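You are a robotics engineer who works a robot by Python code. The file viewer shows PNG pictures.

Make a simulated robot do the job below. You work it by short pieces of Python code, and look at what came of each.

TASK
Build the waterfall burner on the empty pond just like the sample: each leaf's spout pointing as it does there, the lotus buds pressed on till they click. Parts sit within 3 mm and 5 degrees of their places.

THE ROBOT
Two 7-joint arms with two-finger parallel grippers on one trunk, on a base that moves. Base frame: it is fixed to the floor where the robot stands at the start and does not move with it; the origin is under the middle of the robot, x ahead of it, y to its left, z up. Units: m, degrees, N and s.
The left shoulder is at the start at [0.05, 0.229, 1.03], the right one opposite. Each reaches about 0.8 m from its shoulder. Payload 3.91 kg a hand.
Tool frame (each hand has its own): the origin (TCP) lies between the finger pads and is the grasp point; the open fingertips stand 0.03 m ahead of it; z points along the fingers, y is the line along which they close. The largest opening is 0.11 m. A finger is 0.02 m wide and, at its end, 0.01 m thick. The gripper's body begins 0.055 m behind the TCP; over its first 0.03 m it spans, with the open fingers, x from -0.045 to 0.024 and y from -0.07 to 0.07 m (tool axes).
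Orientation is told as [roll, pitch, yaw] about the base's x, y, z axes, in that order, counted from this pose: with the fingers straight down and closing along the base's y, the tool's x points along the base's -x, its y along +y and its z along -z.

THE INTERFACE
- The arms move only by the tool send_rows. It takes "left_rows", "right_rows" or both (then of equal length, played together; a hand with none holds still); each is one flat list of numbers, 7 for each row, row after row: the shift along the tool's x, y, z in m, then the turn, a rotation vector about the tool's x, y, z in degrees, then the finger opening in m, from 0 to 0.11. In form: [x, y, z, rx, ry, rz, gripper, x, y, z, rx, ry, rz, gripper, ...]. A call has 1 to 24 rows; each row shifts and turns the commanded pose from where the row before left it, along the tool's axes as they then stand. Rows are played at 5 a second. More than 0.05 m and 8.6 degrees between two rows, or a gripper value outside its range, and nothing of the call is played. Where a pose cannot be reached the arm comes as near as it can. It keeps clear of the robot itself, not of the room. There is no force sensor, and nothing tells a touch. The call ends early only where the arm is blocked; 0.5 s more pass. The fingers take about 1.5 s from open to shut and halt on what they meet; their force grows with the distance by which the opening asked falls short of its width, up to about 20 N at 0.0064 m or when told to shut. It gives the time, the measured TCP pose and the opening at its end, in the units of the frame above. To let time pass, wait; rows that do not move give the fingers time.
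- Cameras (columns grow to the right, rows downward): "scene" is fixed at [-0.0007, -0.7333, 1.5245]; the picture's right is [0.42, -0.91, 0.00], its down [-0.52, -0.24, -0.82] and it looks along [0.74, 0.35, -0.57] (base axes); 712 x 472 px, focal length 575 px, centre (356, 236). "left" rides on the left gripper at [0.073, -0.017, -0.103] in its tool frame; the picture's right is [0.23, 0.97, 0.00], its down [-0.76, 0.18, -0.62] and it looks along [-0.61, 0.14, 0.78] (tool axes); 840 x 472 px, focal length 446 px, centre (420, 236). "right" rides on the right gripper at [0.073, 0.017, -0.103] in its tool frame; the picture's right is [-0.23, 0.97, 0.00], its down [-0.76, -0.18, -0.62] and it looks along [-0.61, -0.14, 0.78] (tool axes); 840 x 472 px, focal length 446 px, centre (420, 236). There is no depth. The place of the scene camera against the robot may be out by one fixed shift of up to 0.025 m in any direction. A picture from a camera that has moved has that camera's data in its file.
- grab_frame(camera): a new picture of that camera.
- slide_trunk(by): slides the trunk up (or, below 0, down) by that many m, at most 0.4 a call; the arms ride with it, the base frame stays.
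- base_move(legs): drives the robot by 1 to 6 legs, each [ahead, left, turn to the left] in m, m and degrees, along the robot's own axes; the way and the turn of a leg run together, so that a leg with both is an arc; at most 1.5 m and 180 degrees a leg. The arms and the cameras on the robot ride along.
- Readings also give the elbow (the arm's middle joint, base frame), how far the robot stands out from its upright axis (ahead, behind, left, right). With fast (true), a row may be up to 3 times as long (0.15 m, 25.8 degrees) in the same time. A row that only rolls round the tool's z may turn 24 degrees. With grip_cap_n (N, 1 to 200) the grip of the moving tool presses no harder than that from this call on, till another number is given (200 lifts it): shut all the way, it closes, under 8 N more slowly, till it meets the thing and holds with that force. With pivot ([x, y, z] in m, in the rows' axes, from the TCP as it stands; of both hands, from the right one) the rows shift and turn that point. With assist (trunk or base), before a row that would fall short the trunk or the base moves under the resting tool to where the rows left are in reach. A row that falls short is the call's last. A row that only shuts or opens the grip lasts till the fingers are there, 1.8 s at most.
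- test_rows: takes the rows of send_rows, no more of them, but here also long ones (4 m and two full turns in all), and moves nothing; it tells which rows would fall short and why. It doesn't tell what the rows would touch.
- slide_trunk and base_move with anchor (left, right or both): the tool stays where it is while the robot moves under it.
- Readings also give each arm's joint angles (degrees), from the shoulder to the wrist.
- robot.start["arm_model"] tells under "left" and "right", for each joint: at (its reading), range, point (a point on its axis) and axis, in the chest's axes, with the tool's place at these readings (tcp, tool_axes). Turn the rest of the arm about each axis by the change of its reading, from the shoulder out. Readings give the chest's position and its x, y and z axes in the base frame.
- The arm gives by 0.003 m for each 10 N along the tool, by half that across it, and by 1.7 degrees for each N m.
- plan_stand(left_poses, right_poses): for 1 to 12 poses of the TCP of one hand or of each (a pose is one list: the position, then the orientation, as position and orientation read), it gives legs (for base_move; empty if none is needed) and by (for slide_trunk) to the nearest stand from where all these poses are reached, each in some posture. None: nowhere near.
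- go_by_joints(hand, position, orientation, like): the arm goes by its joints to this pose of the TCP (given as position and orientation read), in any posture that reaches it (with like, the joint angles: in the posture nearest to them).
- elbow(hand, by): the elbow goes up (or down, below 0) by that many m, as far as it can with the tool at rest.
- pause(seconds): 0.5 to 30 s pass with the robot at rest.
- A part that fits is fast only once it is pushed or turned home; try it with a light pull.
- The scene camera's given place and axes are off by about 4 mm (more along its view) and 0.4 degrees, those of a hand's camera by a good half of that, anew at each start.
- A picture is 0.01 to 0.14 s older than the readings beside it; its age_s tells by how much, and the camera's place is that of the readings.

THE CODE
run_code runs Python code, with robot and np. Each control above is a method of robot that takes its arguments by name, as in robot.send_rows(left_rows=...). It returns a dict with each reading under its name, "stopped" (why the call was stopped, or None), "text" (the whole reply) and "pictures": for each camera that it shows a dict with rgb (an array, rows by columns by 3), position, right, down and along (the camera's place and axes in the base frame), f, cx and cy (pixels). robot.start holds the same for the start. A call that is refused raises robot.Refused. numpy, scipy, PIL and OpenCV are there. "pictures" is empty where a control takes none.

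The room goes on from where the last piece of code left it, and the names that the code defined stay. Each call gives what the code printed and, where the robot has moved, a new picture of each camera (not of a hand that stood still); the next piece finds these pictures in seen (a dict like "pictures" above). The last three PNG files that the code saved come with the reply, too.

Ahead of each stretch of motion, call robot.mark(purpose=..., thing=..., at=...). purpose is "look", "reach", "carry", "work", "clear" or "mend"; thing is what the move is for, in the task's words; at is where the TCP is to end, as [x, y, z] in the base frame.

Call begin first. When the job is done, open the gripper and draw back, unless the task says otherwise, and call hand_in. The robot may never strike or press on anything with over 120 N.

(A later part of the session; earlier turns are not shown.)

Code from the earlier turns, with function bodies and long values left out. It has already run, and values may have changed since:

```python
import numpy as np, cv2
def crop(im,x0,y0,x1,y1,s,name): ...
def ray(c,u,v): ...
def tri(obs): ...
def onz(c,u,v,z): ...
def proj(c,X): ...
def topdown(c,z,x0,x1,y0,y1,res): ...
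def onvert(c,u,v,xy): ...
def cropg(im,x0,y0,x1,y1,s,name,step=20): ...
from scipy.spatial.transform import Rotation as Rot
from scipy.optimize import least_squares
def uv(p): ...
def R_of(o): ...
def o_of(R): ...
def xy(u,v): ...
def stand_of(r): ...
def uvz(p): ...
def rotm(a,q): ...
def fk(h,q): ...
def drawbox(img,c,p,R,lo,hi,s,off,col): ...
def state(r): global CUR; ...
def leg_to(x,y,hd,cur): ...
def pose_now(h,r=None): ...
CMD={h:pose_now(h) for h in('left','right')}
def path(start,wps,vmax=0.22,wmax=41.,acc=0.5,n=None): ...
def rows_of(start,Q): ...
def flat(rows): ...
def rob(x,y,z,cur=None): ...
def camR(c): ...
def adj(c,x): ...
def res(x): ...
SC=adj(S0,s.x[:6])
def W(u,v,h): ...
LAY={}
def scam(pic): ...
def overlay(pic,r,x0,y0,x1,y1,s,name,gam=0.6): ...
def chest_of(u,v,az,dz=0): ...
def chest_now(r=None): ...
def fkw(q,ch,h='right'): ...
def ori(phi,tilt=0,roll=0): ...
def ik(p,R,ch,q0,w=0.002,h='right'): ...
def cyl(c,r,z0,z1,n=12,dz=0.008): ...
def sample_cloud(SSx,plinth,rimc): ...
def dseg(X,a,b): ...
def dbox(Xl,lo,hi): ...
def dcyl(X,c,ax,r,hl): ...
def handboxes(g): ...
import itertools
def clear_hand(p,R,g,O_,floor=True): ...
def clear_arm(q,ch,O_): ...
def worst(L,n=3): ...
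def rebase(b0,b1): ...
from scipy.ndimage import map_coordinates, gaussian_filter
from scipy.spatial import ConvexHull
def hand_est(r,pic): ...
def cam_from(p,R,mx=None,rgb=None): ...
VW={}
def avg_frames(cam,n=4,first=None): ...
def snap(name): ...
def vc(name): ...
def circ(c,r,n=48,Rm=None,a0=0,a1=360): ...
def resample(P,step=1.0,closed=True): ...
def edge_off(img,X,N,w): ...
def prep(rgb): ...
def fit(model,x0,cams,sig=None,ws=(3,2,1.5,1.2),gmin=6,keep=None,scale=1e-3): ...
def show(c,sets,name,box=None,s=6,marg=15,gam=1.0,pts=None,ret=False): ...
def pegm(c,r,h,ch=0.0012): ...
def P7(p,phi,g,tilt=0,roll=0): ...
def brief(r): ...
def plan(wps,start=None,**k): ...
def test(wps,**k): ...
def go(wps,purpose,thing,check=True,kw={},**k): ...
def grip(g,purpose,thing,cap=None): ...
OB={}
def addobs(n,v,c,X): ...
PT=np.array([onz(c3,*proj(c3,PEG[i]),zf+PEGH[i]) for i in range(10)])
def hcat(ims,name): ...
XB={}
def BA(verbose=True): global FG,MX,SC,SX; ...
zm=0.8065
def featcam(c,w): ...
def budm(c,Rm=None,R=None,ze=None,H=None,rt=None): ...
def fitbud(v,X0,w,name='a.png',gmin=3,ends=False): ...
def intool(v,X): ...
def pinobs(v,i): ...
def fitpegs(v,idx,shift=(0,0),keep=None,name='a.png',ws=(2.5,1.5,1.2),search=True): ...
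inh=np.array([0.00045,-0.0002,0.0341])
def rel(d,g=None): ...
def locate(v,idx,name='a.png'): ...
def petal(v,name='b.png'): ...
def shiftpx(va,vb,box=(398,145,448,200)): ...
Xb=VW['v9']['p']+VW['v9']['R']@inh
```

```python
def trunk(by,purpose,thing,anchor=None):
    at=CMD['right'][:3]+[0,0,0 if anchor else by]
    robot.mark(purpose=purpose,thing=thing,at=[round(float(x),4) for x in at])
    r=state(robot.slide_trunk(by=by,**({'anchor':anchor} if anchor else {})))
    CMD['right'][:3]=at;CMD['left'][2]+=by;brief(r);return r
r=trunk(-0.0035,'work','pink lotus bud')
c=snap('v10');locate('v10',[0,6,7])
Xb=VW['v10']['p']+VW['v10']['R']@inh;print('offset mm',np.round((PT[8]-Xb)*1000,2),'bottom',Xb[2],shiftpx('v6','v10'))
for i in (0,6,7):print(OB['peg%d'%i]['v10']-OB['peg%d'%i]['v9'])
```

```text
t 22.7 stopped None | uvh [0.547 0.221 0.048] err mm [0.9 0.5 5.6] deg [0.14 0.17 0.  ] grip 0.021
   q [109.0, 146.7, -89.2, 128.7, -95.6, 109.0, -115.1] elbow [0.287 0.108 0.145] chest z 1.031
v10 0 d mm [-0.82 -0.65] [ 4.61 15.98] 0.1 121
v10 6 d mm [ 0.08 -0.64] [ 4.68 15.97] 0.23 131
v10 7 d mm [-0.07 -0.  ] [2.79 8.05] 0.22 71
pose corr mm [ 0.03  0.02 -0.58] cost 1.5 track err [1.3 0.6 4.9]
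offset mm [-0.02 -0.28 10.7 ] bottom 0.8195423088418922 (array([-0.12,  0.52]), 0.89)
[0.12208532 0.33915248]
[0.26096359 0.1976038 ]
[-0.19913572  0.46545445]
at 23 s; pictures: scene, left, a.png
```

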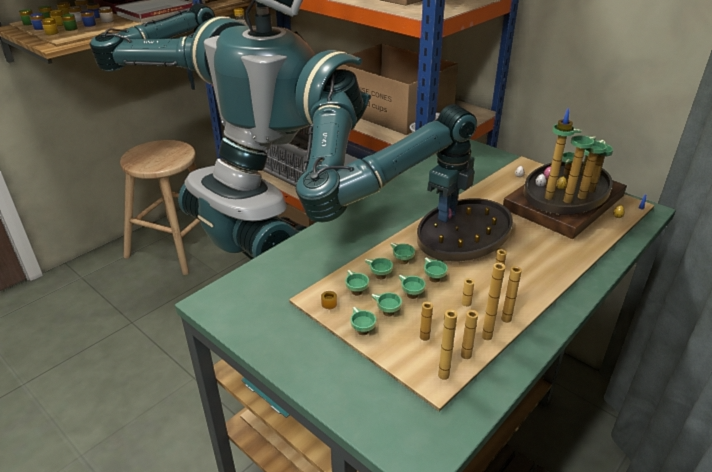

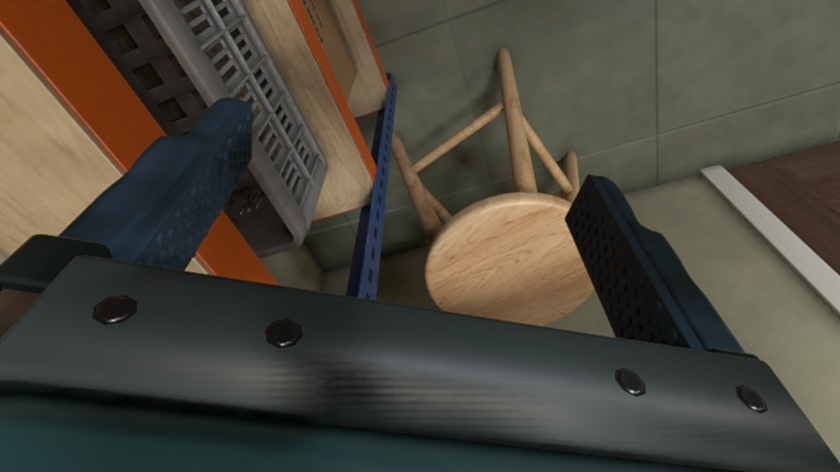

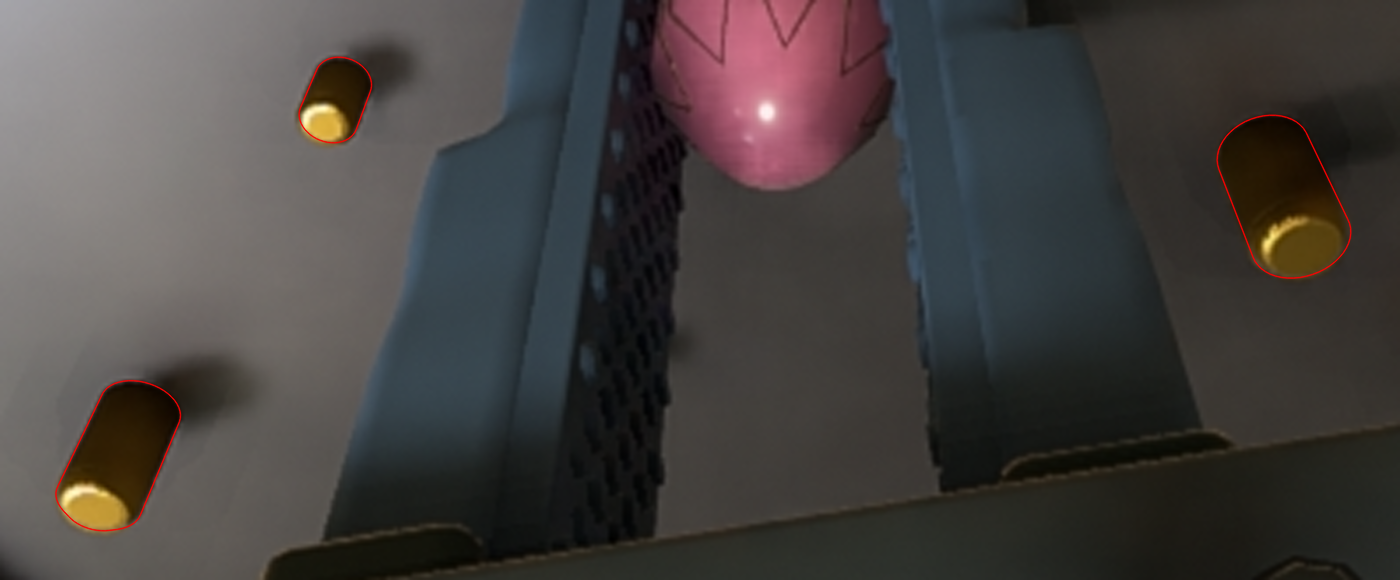

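```python
r=go([(rel([0,0,0.005]),0,0.03)],'work','pink lotus bud')
r=go([(rel([0,0,0.005]),0,0.012)],'work','pink lotus bud',kw=dict(grip_cap_n=3))
c=snap('v11');locate('v11',[0,6,7])
Xb=VW['v11']['p']+VW['v11']['R']@inh;print('offset mm',np.round((PT[8]-Xb)*1000,2),'bottom if held',Xb[2],shiftpx('v6','v11'));petal('v11')
```

```text
2 rows: every row is in reach
t 23.5 stopped None | uvh [0.546 0.221 0.048] err mm [0.8 0.3 0.6] deg [0.43 0.11 0.  ] grip 0.021
   q [105.0, 146.6, -87.9, 128.5, -93.1, 106.2, -114.9] elbow [0.286 0.107 0.157] chest z 1.0268
3 rows: every row is in reach
t 24.6 stopped None | uvh [0.548 0.222 0.052] err mm [ 2.2 -0.8 -0.1] deg [ 0.34  0.13 -0.2 ] grip 0.0216
   q [98.7, 146.6, -86.3, 128.6, -90.3, 101.3, -114.3] elbow [0.277 0.105 0.186] chest z 1.0271
v11 0 d mm [ 0.11 -0.42] [ 4.61 15.98] 0.11 119
v11 6 d mm [ 0.76 -1.3 ] [ 4.64 15.99] 0.24 125
v11 7 d mm [ 1.08 -0.19] [2.78 8.04] 0.25 69
pose corr mm [-0.78  0.36 -0.51] cost 6.6 track err [ 1.3 -0.2 -1.2]
offset mm [-0.04  0.41  6.76] bottom if held 0.8234795875078178 (array([-0.31, -7.88]), 0.79)
at 25 s; pictures: scene, right, a.png, b.png
```

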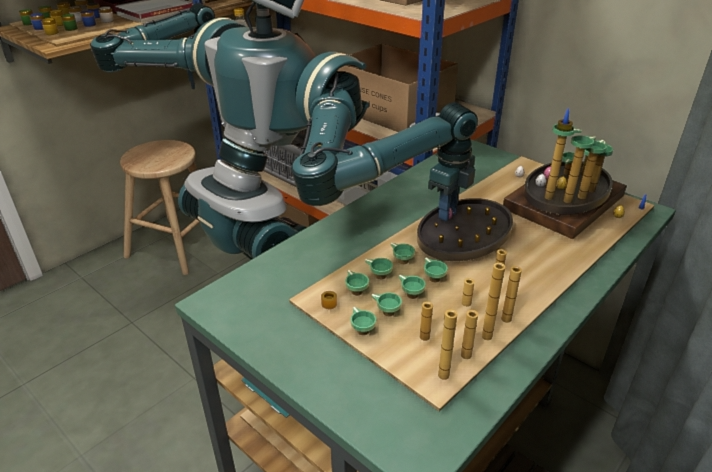

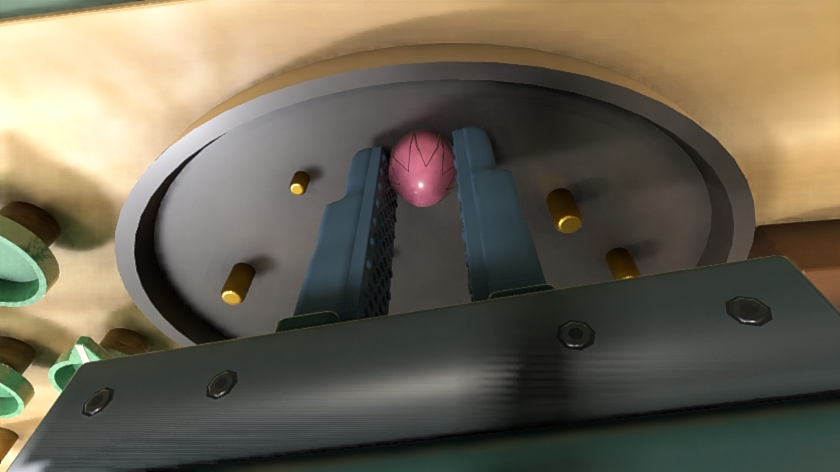

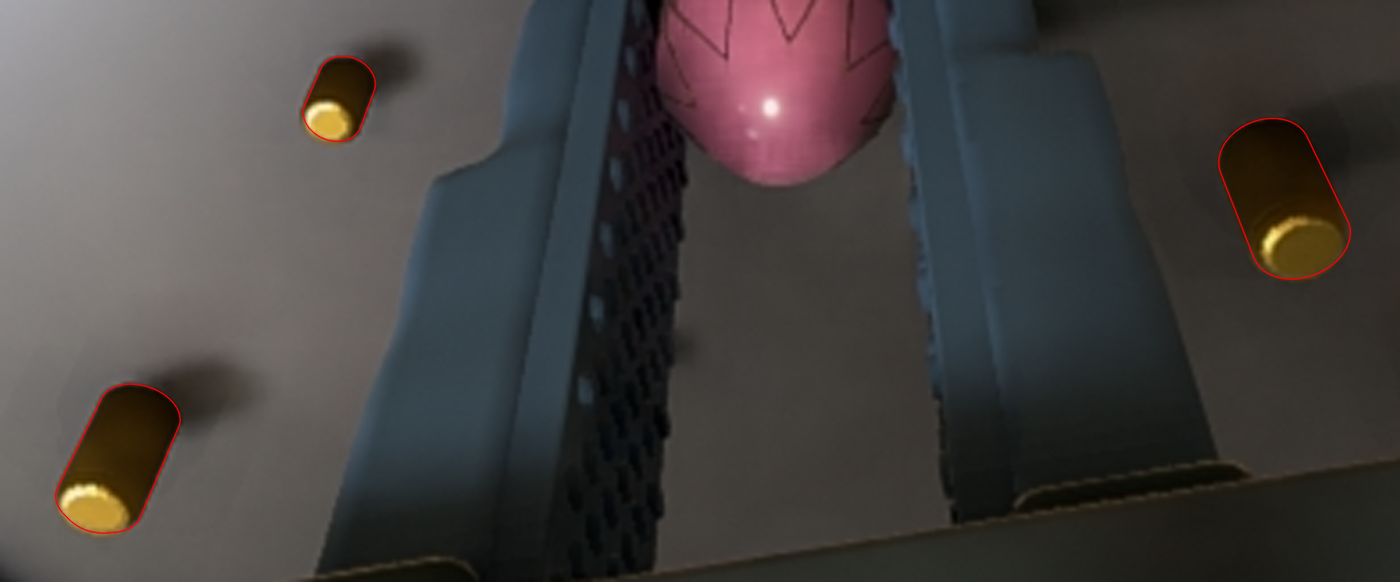

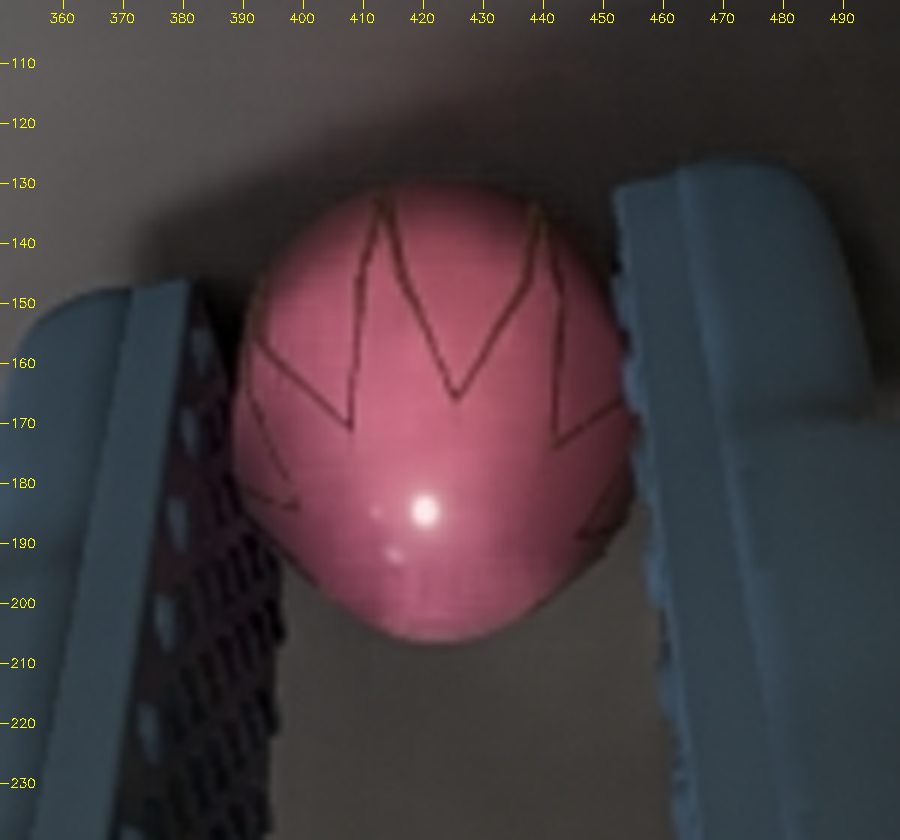

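```python
c5=vc('v5');Xw=onz(c5,644,235,zm+0.0125);Xw[2]=zm
Xw=fitbud('v5',Xw,[-0.5,-0.5,1.2],'a.png',gmin=2);print(uvz(Xw))
r=grip(0.038,'clear','pink lotus bud',cap=200)
r=trunk(0.12,'clear','pink lotus bud')
whiteP=Xw.copy()
r=go([(P7(whiteP+[0,0,0.15],85,0.045),0.08),(P7(whiteP+[0,0,0.07],85,0.045),0,0.15)],'reach','white lotus bud')
c=snap('w1');Xw=fitbud('w1',whiteP,[-0.5,-0.5,1.2],'b.png',gmin=2);print(np.round((VW['w1']['p0']-CMD['right'][:3])*1000,1))
```

```text
bud [ 1.3234 -0.5699  0.8065] d [-0.5  0.4  0. ] R 11.41 0.48 177
[0.845 0.232 0.   ]
t 25.1 stopped None | uvh [0.549 0.221 0.052] err mm [ 2.9 -0.9  0.1] deg [ 0.34  0.13 -0.1 ] grip 0.0378
   q [98.6, 146.4, -86.1, 128.7, -90.1, 101.4, -114.1] elbow [0.277 0.108 0.185] chest z 1.0272
t 27.2 stopped None | uvh [0.549 0.222 0.173] err mm [ 2.5 -1.9  0.9] deg [ 0.34  0.13 -0.2 ] grip 0.0378
   q [98.9, 146.6, -86.9, 128.6, -90.6, 101.1, -114.3] elbow [0.278 0.105 0.304] chest z 1.1488
11 rows: every row is in reach
t 29.7 stopped None | uvh [0.846 0.231 0.07 ] err mm [ 1.4  0.6 -0.5] deg [ 0.34  0.13 -0.3 ] grip 0.0447
   q [85.2, 87.0, -99.4, 92.1, -90.6, 75.9, -90.8] elbow [0.557 0.233 0.333] chest z 1.1475
bud [ 1.3236 -0.5691  0.8065] d [0.1 0.7 0. ] R 10.55 0.48 180
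[ 1.7 -0.3 -0.8]
at 30 s; pictures: scene, right, left, a.png, b.png
```

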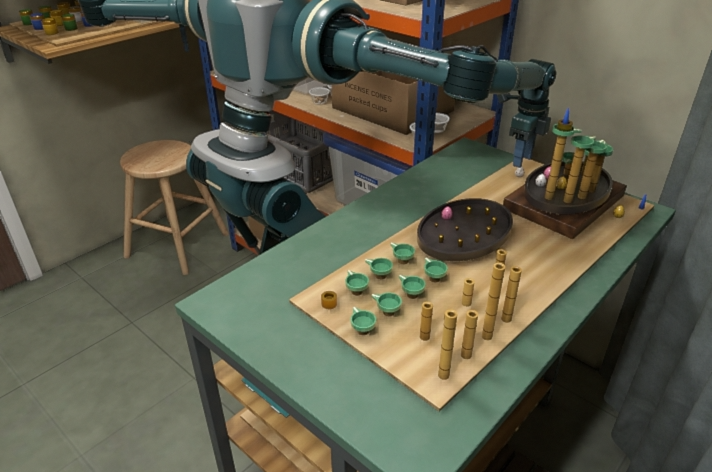

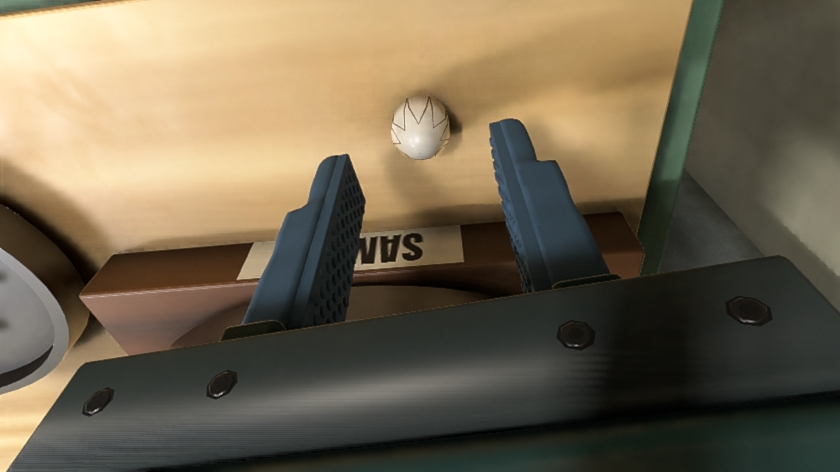

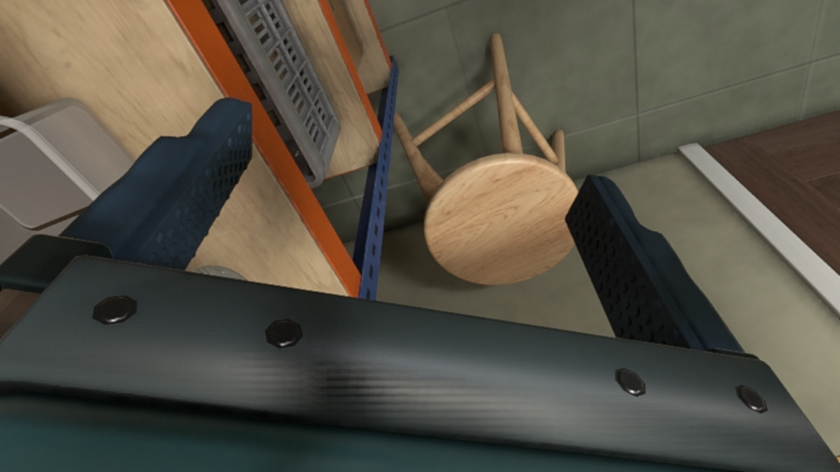

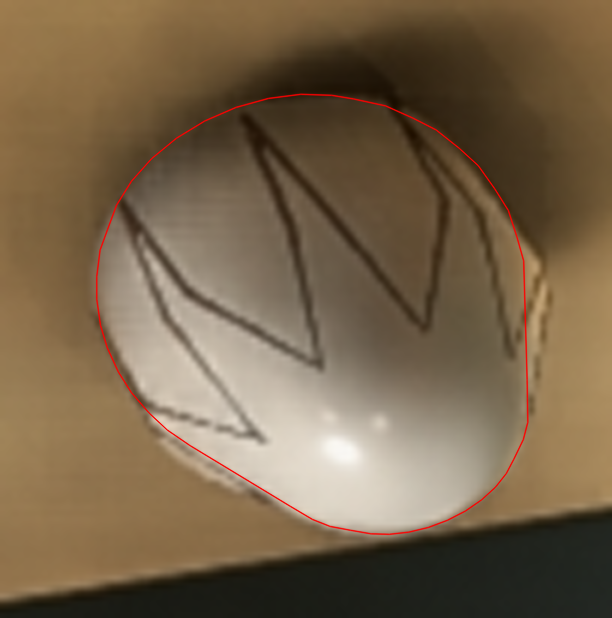

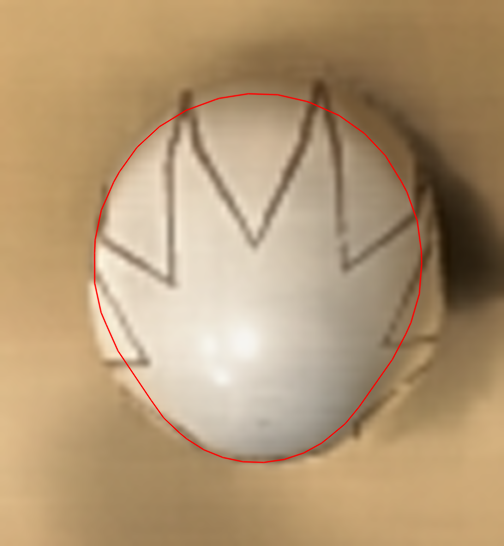

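```python
whiteP=np.array([1.3240,-0.5693,zm])
r=go([(P7(whiteP+[-0.0012,0.0005,0.0335],85,0.04),0,0.07)],'reach','white lotus bud')
r=grip(0.0,'reach','white lotus bud')
c=snap('w2');print(np.round((VW['w2']['p0']-CMD['right'][:3])*1000,1))
cropg(c['rgb'],360,110,490,230,8,'a.png',10)
cropg(VW['v6']['rgb'],360,110,490,230,8,'b.png',10)
```

```text
4 rows: every row is in reach
t 30.9 stopped None | uvh [0.845 0.23  0.035] err mm [1.4 0.5 1.1] deg [ 0.34  0.13 -0.3 ] grip 0.0397
   q [81.1, 85.2, -101.5, 90.5, -90.7, 69.8, -90.6] elbow [0.566 0.231 0.329] chest z 1.1475
t 31.6 stopped None | uvh [0.845 0.23  0.034] err mm [1.4 0.5 1. ] deg [ 0.34  0.13 -0.3 ] grip 0.0208
   q [81.0, 85.2, -101.5, 90.5, -90.8, 69.7, -90.6] elbow [0.566 0.231 0.329] chest z 1.1475
[1.7 0.6 0.2]
at 32 s; pictures: scene, right, a.png, b.png
```

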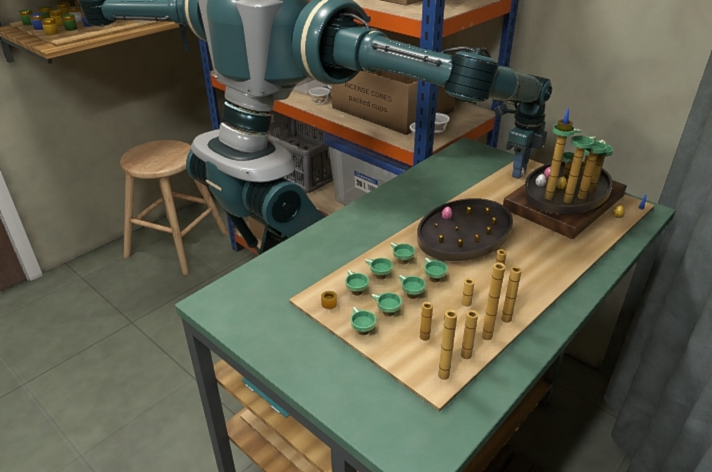

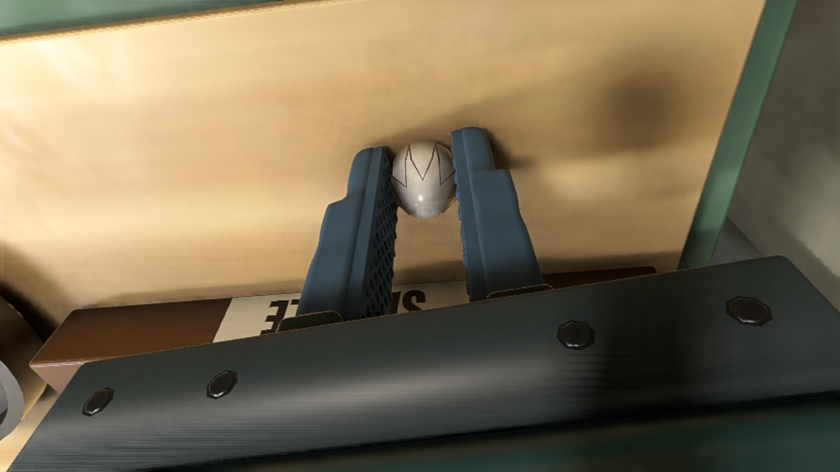

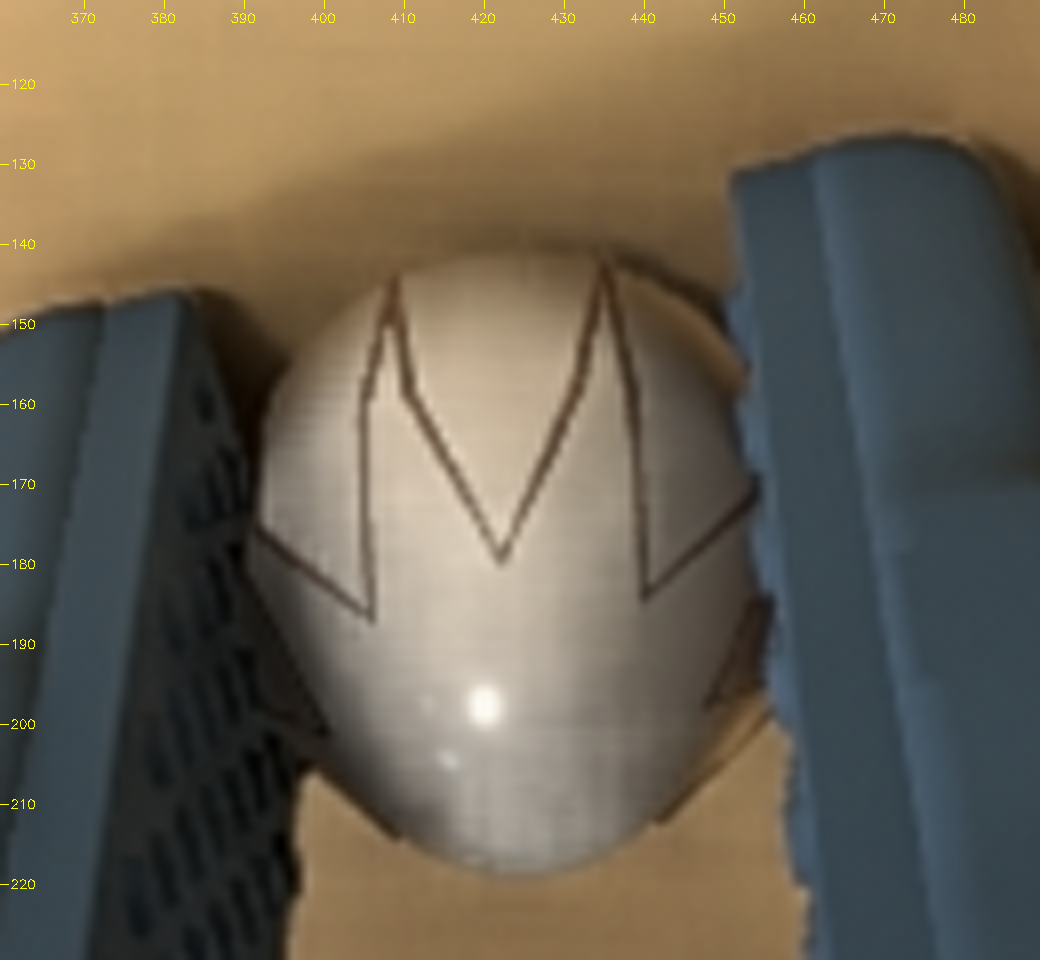

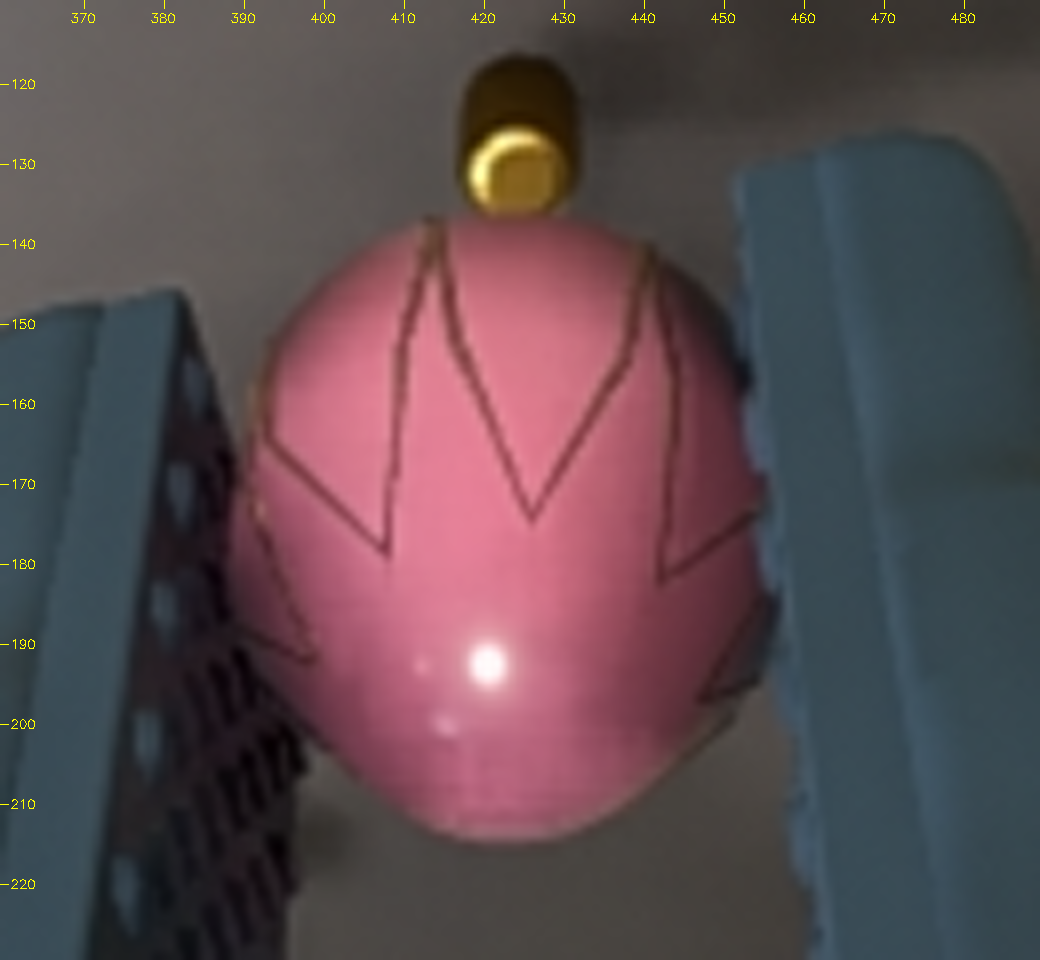

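```python
ch_=cam_from(np.zeros(3),np.eye(3))
pk_top=[(399,192.3),(407.7,179),(426,174.5),(442.2,182.3),(447.2,197)];pk_bot=[(413.7,136.7),(440.5,140.2)]
wh_top=[(400.5,201.3),(406,187),(422.2,179.8),(440.3,184.5),(448,197.7)];wh_bot=[(408.8,144.5),(435.2,142.3)]
def pet(c,Rm,ph,pp,kt,kb):
    T=[c+Rm@[pp[0]*np.cos(ph+k*np.pi/4),pp[0]*np.sin(ph+k*np.pi/4),pp[1]] for k in kt]
    B=[c+Rm@[pp[2]*np.cos(ph+k*np.pi/4),pp[2]*np.sin(ph+k*np.pi/4),pp[3]] for k in kb]
    return np.array(T+B)
Rup=np.diag([1.,-1,-1]);zw=intool('w2',whiteP)[2]
def f(x):
    a=proj(ch_,pet(inh,Rup,x[4],x[:4],[2,1,0,-1,-2],[.5,-.5]))-np.array(pk_top+pk_bot)
    b=proj(ch_,pet(np.array([x[6],x[7],zw]),Rup,x[5],x[:4],[2,1,0,-1,-2],[.5,-.5]))-np.array(wh_top+wh_bot)
    return np.r_[a.ravel(),b.ravel()]
s_=least_squares(f,[0.0075,0.022,0.011,0.006,0,0,0,0],x_scale=[1e-3]*4+[.1,.1,1e-3,1e-3]);print(np.round(s_.x*1000,2),np.round(s_.fun,1),zw)
PET=s_.x[:4];inh_p=inh.copy();inh=np.array([s_.x[6],s_.x[7],zw])
p=CMD['right'][:3].copy()
hov=PT[7]+[0,0,0.021]-R_of(ori(85))@inh-[0.001,0,0]
wps=[(P7(p+[0,0,0.085],85,0),0.05,0.15),(P7(hov+[0,0,0.035],85,0),0.035),(P7(hov,85,0),0,0.1)]
test(wps)
```

```text
[ 7.1800e+00  2.3670e+01  1.1100e+01  6.8800e+00 -3.5602e+02 -1.4962e+02
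 -1.1700e+00 -1.0000e-01] [ 0.1  0.   0.2 -0.4  0.1 -0.2  0.   0.1 -0.7  0.4 -0.3  0.2 -0.4 -0.1
  0.2  0.1 -0.  -0.3  0.4 -0.3  0.  -0.1  0.2  0.6 -0.6 -0.2 -0.3  0.1] 0.03372797620985435
13 rows: every row is in reach
at 32 s; pictures: scene
```

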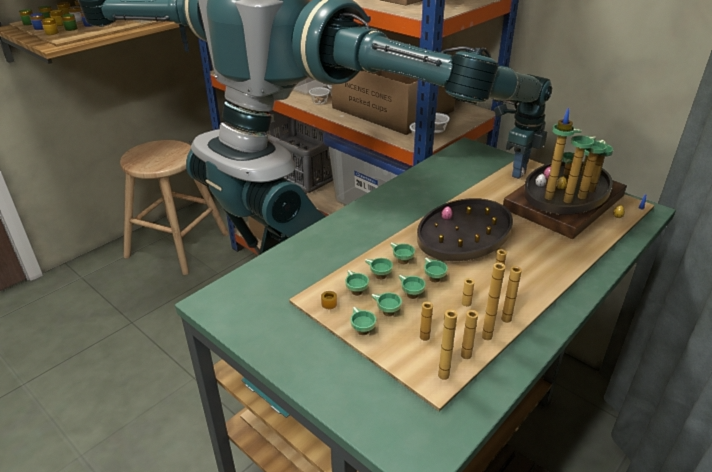

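```python
ok=test(wps+[(P7(hov-[0,0,0.038],85,0),0,0.1)])
if ok:
    r=go(wps,'carry','white lotus bud')
    c=snap('w3');print(shiftpx('w2','w3'))
    fitpegs('w3',[0,7,6,5])
    Xb=VW['w3']['p']+VW['w3']['R']@inh;print('offset mm',np.round((PT[7]-Xb)*1000,2))
```

```text
15 rows: every row is in reach
13 rows: every row is in reach
t 35.3 stopped None | uvh [0.504 0.222 0.078] err mm [ 2.4  0.6 -0.1] deg [0.31 0.03 0.  ] grip 0.0208
   q [45.6, 143.7, -103.3, 126.9, -79.3, 37.9, -123.0] elbow [0.35  0.118 0.505] chest z 1.1485
(array([-0.02, -0.15]), 0.84)
w3 0 d mm [-0.15  1.35] [ 4.6  16.02] 0.18 29
w3 7 d mm [ 1.1  -0.14] [2.55 8.11] 0.36 55
w3 6 d mm [ 0.66 -1.24] [ 4.61 15.87] 0.2 118
w3 5 d mm [ 0.48 -1.46] [ 4.62 15.92] 0.17 115
offset mm [ -2.05  -1.31 -21.19]
at 35 s; pictures: scene, right, a.png
```

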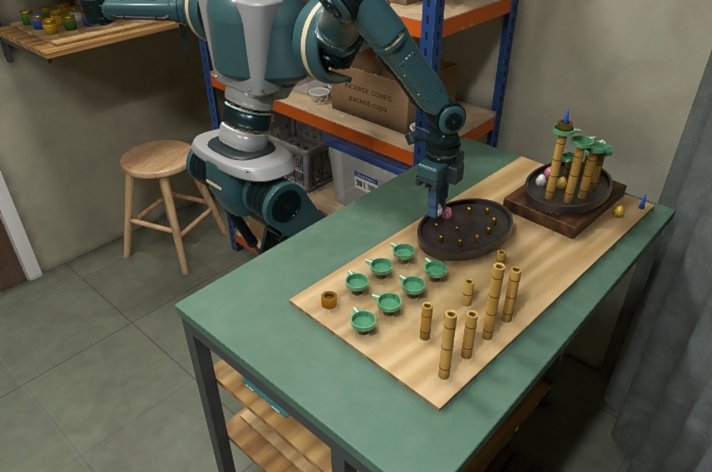

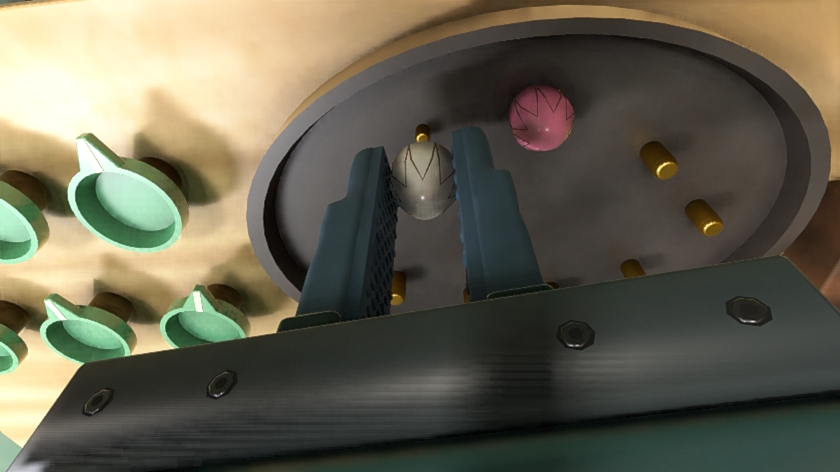

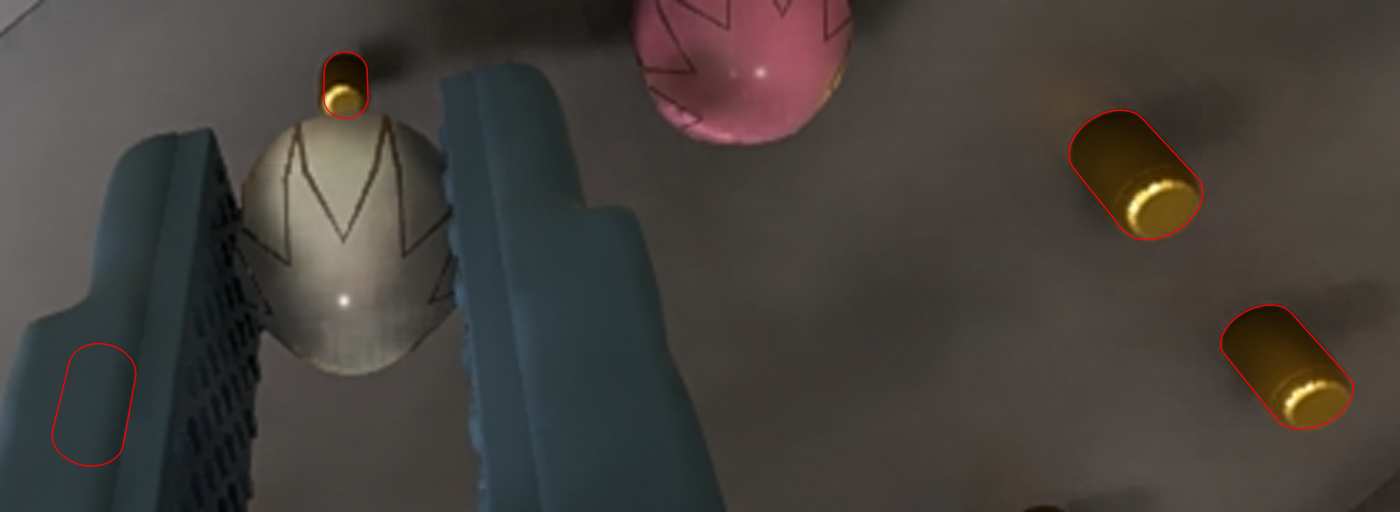

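```python
OB['peg0'].pop('w3')
PEGR=[0.0046]*7+[0.00275]*3;PEGH=[0.016]*7+[0.008]*3
def gripmask(g,extra=[]):
    c=cam_from(np.zeros(3),np.eye(3));m=np.zeros((472,840),np.uint8)
    cv2.fillPoly(m,[np.array([(0,472),(52,395),(80,358),(780,252),(840,280),(840,472)])],1)
    w=g/2
    for sg in(1,-1):
        for lo,hi in [((-0.0105,sg*w,-0.06),(0.0105,sg*(w+0.0145),0.013)),((-0.0105,sg*w,0),(0.0105,sg*(w+0.011),0.0305))]:
            q=proj(c,np.array(list(itertools.product(*zip(lo,hi)))));cv2.fillConvexPoly(m,q[ConvexHull(q).vertices].round().astype(np.int32),1)
    for P in extra:
        q=proj(c,P);cv2.fillConvexPoly(m,q[ConvexHull(q).vertices].round().astype(np.int32),1)
    return m
def visible(v,P,extra=[],d=3):
    m=cv2.dilate(gripmask(VW[v]['grip'],extra),np.ones((2*d+1,2*d+1),np.uint8));q=proj(vc(v),P).round().astype(int)
    if (q[:,0]<3).any() or (q[:,0]>836).any() or (q[:,1]<3).any() or (q[:,1]>468).any():return False
    return not m[q[:,1],q[:,0]].any()
for v,idx in [('v3',[7,8,9]),('v6',[7,8]),('v7',[7]),('v8',[7]),('v9',[7]),('w3',[7])]:fitpegs(v,idx,name='a.png' if v=='w3' else None)
for v in ['v10','v11']:
    for n in OB:OB[n].pop(v,None)
OB['peg5'].pop('v8')
BA();print(np.round(PT,4))
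Xb=VW['w3']['p']+VW['w3']['R']@inh;print('offset mm',np.round((PT[7]-Xb)*1000,2),'track',np.round((VW['w3']['p']-CMD['right'][:3])*1000,1))
for v in ['v8','v9']:print(v,np.round((PT[8]-VW[v]['p']-VW[v]['R']@inh_p)*1000,2))
```

```text
v3 7 d mm [0.14 0.34] [2.59 7.98] 0.29 34
v3 8 d mm [0.08 0.17] [2.59 7.98] 0.24 34
v3 9 d mm [0.23 0.32] [2.71 7.98] 0.15 34
v6 7 d mm [0.35 0.23] [2.75 7.94] 0.22 59
v6 8 d mm [0.35 0.2 ] [2.73 7.84] 0.24 58
v7 7 d mm [0.37 0.26] [2.78 7.91] 0.21 65
v8 7 d mm [0.4  0.26] [2.78 7.92] 0.22 68
v9 7 d mm [0.42 0.32] [2.8  7.93] 0.17 71
w3 7 d mm [ 0.96 -0.27] [2.73 7.96] 0.16 58
cost 21.4 mount [-1.46 -0.59  1.04 -0.94  1.18 -0.02] sd [0.32 0.49 1.09 1.98 1.78 1.34] fing [ 1.27 -0.11 -0.4 ] pegmid 0.8305 0.0011
{'v4': [0.1, -0.2, 0.1], 'v6': [-0.8, 0.0, 0.2], 'v7': [0.2, 0.2, 0.6], 'v8': [0.5, -0.1, -0.0], 'v9': [0.3, -0.1, -1.0], 'w3': [-0.7, 0.3, -0.1]}
[[ 0.9521 -0.4845  0.8385]
 [ 0.9543 -0.5245  0.8385]
 [ 0.9846 -0.5508  0.8385]
 [ 1.022  -0.5654  0.8385]
 [ 1.062  -0.5672  0.8385]
 [ 1.0943 -0.5438  0.8385]
 [ 1.0804 -0.5061  0.8384]
 [ 1.0003 -0.4575  0.8306]
 [ 1.0432 -0.4678  0.8306]
 [ 1.0076 -0.5018  0.8306]]
offset mm [ -1.1   -1.47 -20.67] track [2.4 1.4 0.1]
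v8 [-0.27  1.47  3.51]
v9 [ 0.27  0.   10.64]
at 35 s; pictures: a.png
```

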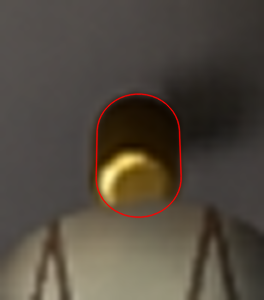

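```python
def locate(v,idx=None,name='a.png',extra=[]):
    if idx is None:idx=[i for i in FREE if visible(v,pegm(PT[i],PEGR[i],PEGH[i]),extra)]
    if not idx:print('no pegs');return
    fitpegs(v,idx,name=name);w=VW[v]
    def f(e):
        c=cam_from(w['p0']+e[:3],w['R0']@Rot.from_rotvec(e[3:]).as_matrix())
        return np.concatenate([e[:3]/0.00045,e[3:]/0.0011]+[(proj(c,XB['peg%d'%i])-OB['peg%d'%i][v])/0.3 for i in idx])
    s_=least_squares(f,np.zeros(6),x_scale=1e-3,loss='soft_l1',f_scale=2.);e=s_.x
    w['p']=w['p0']+e[:3];w['R']=w['R0']@Rot.from_rotvec(e[3:]).as_matrix();print('pose corr mm',np.round(e[:3]*1000,2),'cost',round(s_.cost,1),'track err',np.round((w['p']-w['cmd'][:3])*1000,1))
FREE=[0,1,2,3,4,5,6,9]
r=go([(rel([-0.0008,-0.0011,-0.019]),0,0.06)],'carry','white lotus bud')
c=snap('w4');locate('w4',[5,6])
Xb=VW['w4']['p']+VW['w4']['R']@inh;print('offset mm',np.round((PT[7]-Xb)*1000,2))
```

```text
3 rows: every row is in reach
t 36.2 stopped None | uvh [0.504 0.223 0.06 ] err mm [3.  0.5 0.3] deg [0.41 0.01 0.  ] grip 0.0208
   q [45.8, 140.4, -106.1, 125.5, -82.0, 35.0, -120.8] elbow [0.355 0.132 0.496] chest z 1.1485
w4 5 d mm [ 0.97 -0.63] [ 4.62 15.69] 0.14 129
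w4 6 d mm [ 1.15 -0.87] [ 4.65 15.9 ] 0.2 135
pose corr mm [-0.93  0.45 -0.37] cost 3.5 track err [ 2.   1.1 -0.1]
offset mm [ 0.06 -0.05 -1.5 ]
at 36 s; pictures: scene, right, a.png
```

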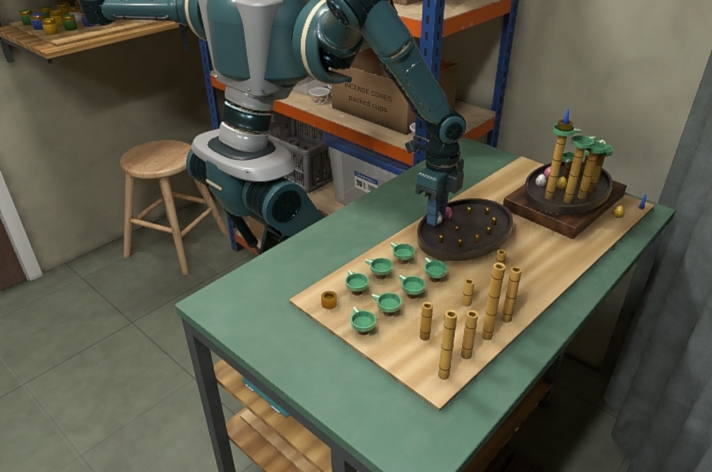

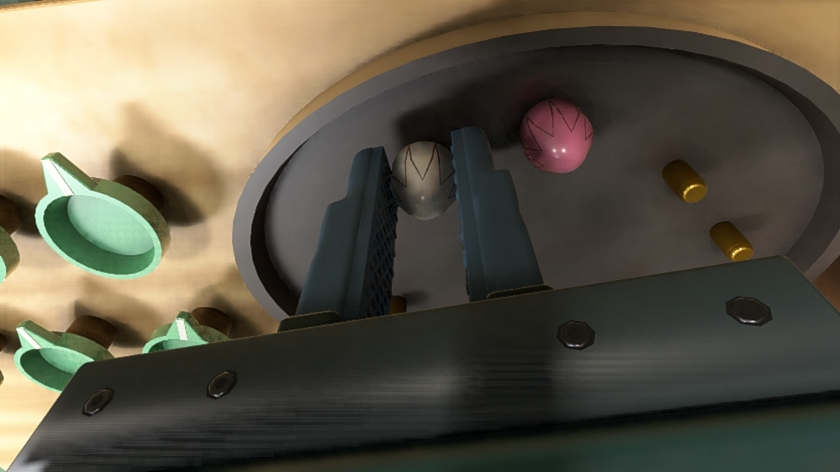

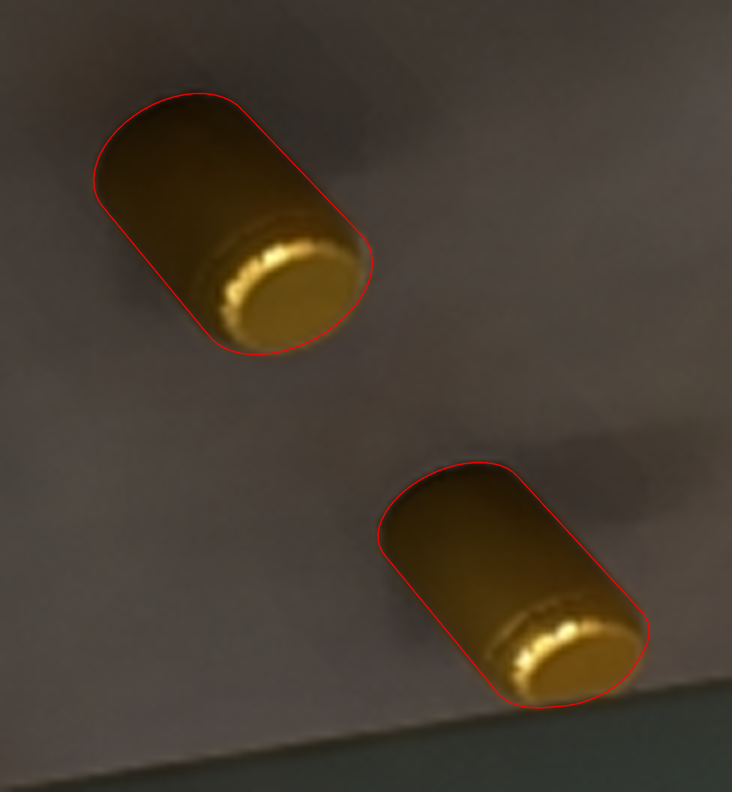

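```python
r=go([(rel([0,0,-0.0166]),0,0.02)],'work','white lotus bud')
c=snap('w5');locate('w5',[6])
Xb=VW['w5']['p']+VW['w5']['R']@inh;print('offset mm',np.round((PT[7]-Xb)*1000,2),'bottom',Xb[2],shiftpx('w3','w5'))
```

```text
5 rows: every row is in reach
t 37.4 stopped None | uvh [0.503 0.223 0.049] err mm [2.2 0.9 6. ] deg [0.43 0.11 0.  ] grip 0.0208
   q [45.7, 137.9, -107.9, 124.4, -84.1, 33.1, -118.7] elbow [0.363 0.138 0.486] chest z 1.1484
w5 6 d mm [ 0.84 -1.05] [ 4.68 16.01] 0.18 148
pose corr mm [-0.56  0.38 -0.62] cost 2.0 track err [2.  1.6 4.6]
offset mm [ 0.19 -0.54 10.35] bottom 0.8202741817509466 (array([-0.11,  0.15]), 0.8)
at 37 s; pictures: scene, right, a.png
```

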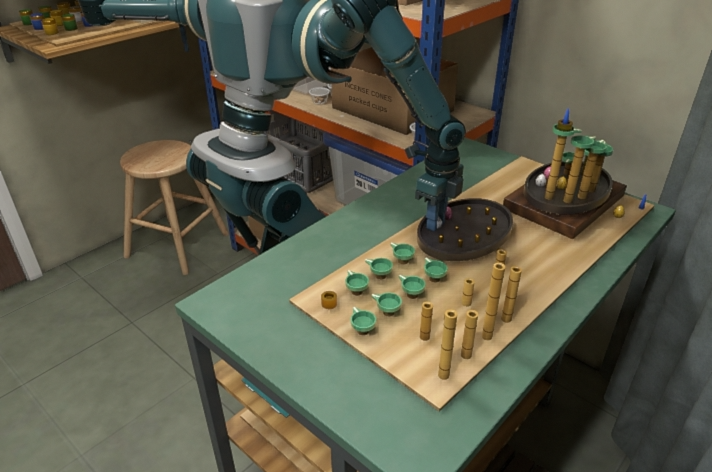

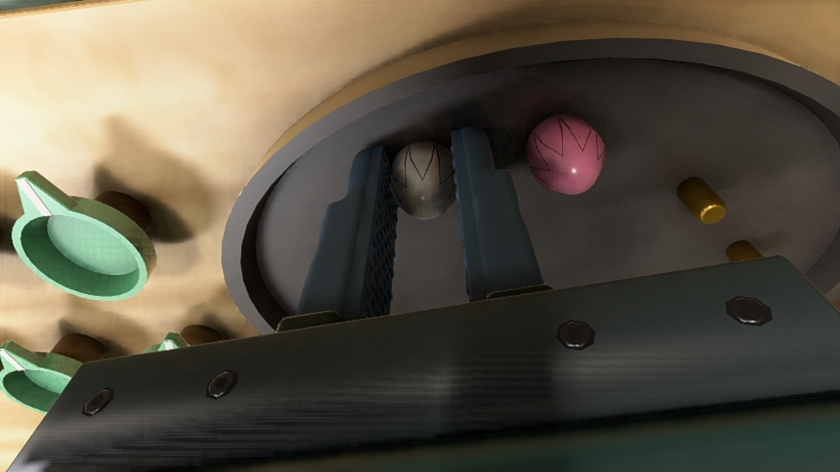

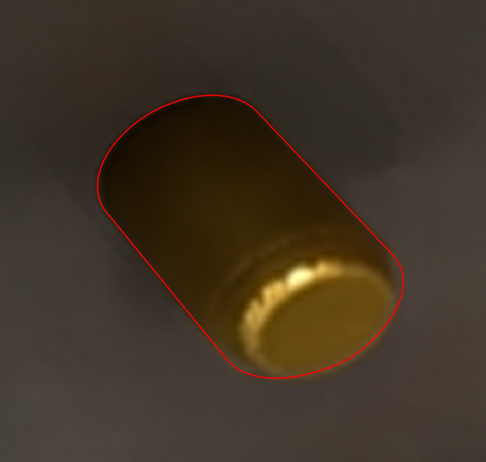

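```python
r=go([(rel([0,0,0.0045]),0,0.03)],'work','white lotus bud')
r=go([(rel([0,0,0.005]),0,0.012)],'work','white lotus bud',kw=dict(grip_cap_n=3))
c=snap('w6');locate('w6',[6],name=None)
Xb=VW['w6']['p']+VW['w6']['R']@inh;print('bottom if held',Xb[2],shiftpx('w5','w6'))
OB['peg6'].pop('w6');OB['peg6'].pop('w5')
```

```text
2 rows: every row is in reach
t 37.9 stopped None | uvh [0.503 0.223 0.049] err mm [2.2 0.8 1.5] deg [ 0.63  0.06 -0.2 ] grip 0.0208
   q [45.7, 138.1, -107.7, 124.6, -83.8, 33.2, -119.0] elbow [0.363 0.141 0.486] chest z 1.1482
3 rows: every row is in reach
t 39.1 stopped None | uvh [0.502 0.223 0.053] err mm [1.1 0.8 0.9] deg [ 0.56 -0.23 -0.1 ] grip 0.0215
   q [45.8, 138.9, -107.1, 124.6, -82.5, 33.9, -120.3] elbow [0.36  0.139 0.492] chest z 1.1484
w6 6 d mm [ 0.42 -1.  ] [ 4.69 15.93] 0.21 143
pose corr mm [-0.21  0.48 -0.52] cost 1.4 track err [1.4 0.5 0.1]
bottom if held 0.8251806714966705 (array([-0.78, -6.55]), 0.82)
at 39 s; pictures: scene, right
```

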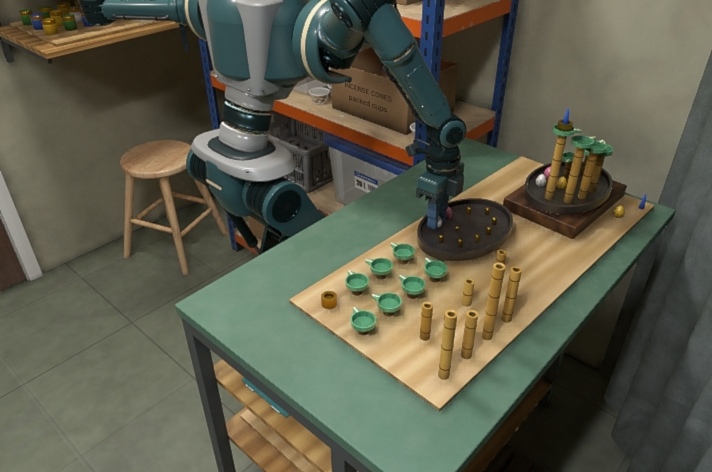

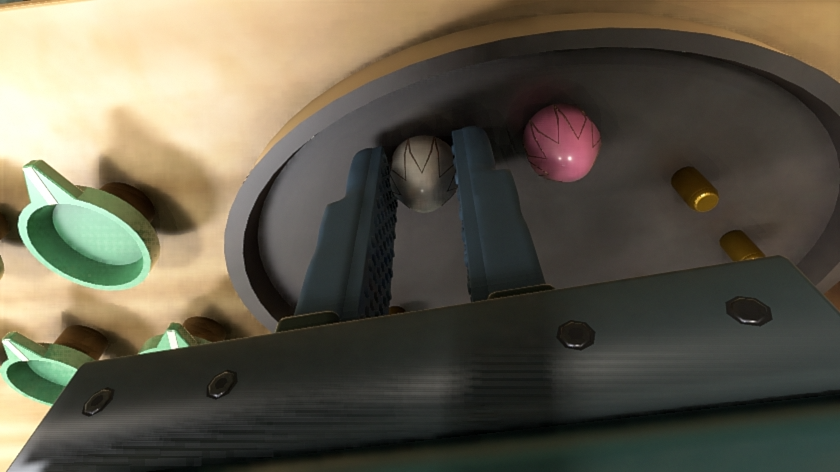

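```python
BUDPOS={'pink':np.r_[PT[8][:2],0.820],'white':np.r_[PT[7][:2],0.820]};FREE=[0,1,2,3,4,5,6,9]
p=onz(SC,572.5,238,zm);q=onvert(SC,575,227.5,p[:2]);print('plinth',uvz(q),uvz(onz(SC,504.5,198,q[2])),uvz(onz(SC,626,185,q[2])))
cw=vc('w1');print(uvz(onz(cw,80,295,q[2])),uvz(onz(cw,115,254,zm)),uvz(onz(cw,622,213,zm)),uvz(onz(cw,644,252,q[2])))
zp=q[2]+0.015;SS=[]
for b,t_ in [((548.3,197),(562.8,128)),((567.5,200.3),(582,139)),((581.5,196.5),(596,145.5)),((590,189.5),(602,148))]:
    p=onz(SC,*b,zp);q=onvert(SC,*t_,p[:2]);SS.append(q);print('ss',uvz(q))
for k,b,t_ in [('cone',(641,207),(645.3,194)),('ybud',(618.3,214.5),(620.3,204.5)),('wbud',(518.7,174.5),(520,165)),('pbud',(491.5,181.5),(492.5,171.5))]:
    p=onz(SC,*b,zm);q=onvert(SC,*t_,p[:2]);LAY[k]=q;print(k,uvz(q))
off=np.mean([SS[i][:2]-PT[i][:2] for i in range(4)],0)
SSx=[np.r_[PT[i][:2]+off,SS[0][2]-0.0205*i] for i in range(7)]
OBS=sample_cloud(SSx,(0.68,0.935,0.285,0.462,0.028),(0.80,0.372,0.118,0.083,0.056))
def path_clear(Q,O_,floor=False):
    L=[]
    for q in Q:L+=clear_hand(q[:3],R_of(q[3:6]),q[6],O_,floor)
    return worst(L)
p=CMD['right'][:3].copy()
wps=[(P7(p+[0,0,0.09],85,0.04),0.05,0.15),(P7(W(0.60,0.32,0.31),140,0.09,15),0.1),(P7(W(0.755,0.41,0.335),180,0.11,30),)]
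st0=rel([0,0,0],0.032)
Q,_=plan(wps,start=st0);print(path_clear(Q,OBS));test(wps)
```

```text
plinth [0.685 0.451 0.027] [0.688 0.28  0.027] [0.933 0.46  0.027]
[0.678 0.283 0.027] [0.681 0.282 0.   ] [0.932 0.293 0.   ] [0.932 0.294 0.027]
ss [0.734 0.359 0.208]
ss [0.75  0.397 0.19 ]
ss [0.788 0.416 0.168]
ss [0.83  0.416 0.147]
cone [0.908 0.512 0.035]
ybud [0.841 0.484 0.026]
wbud [0.852 0.226 0.027]
pbud [0.775 0.195 0.028]
[(0.047, 't-', 'top'), (0.049, 't-', 'top'), (0.053, 't-', 'top')]
17 rows: right hand would fall short: row 4, 5, 6, 7, 8, 9, 10, 11 (row 4: joint 2, 7 at its end (1 is at the shoulder); short by 0.036 m and 4.0 degrees; another posture of the arm reaches the last pose; with assist the robot looks for a place from which the rows are in reach)
at 39 s; pictures: scene
```

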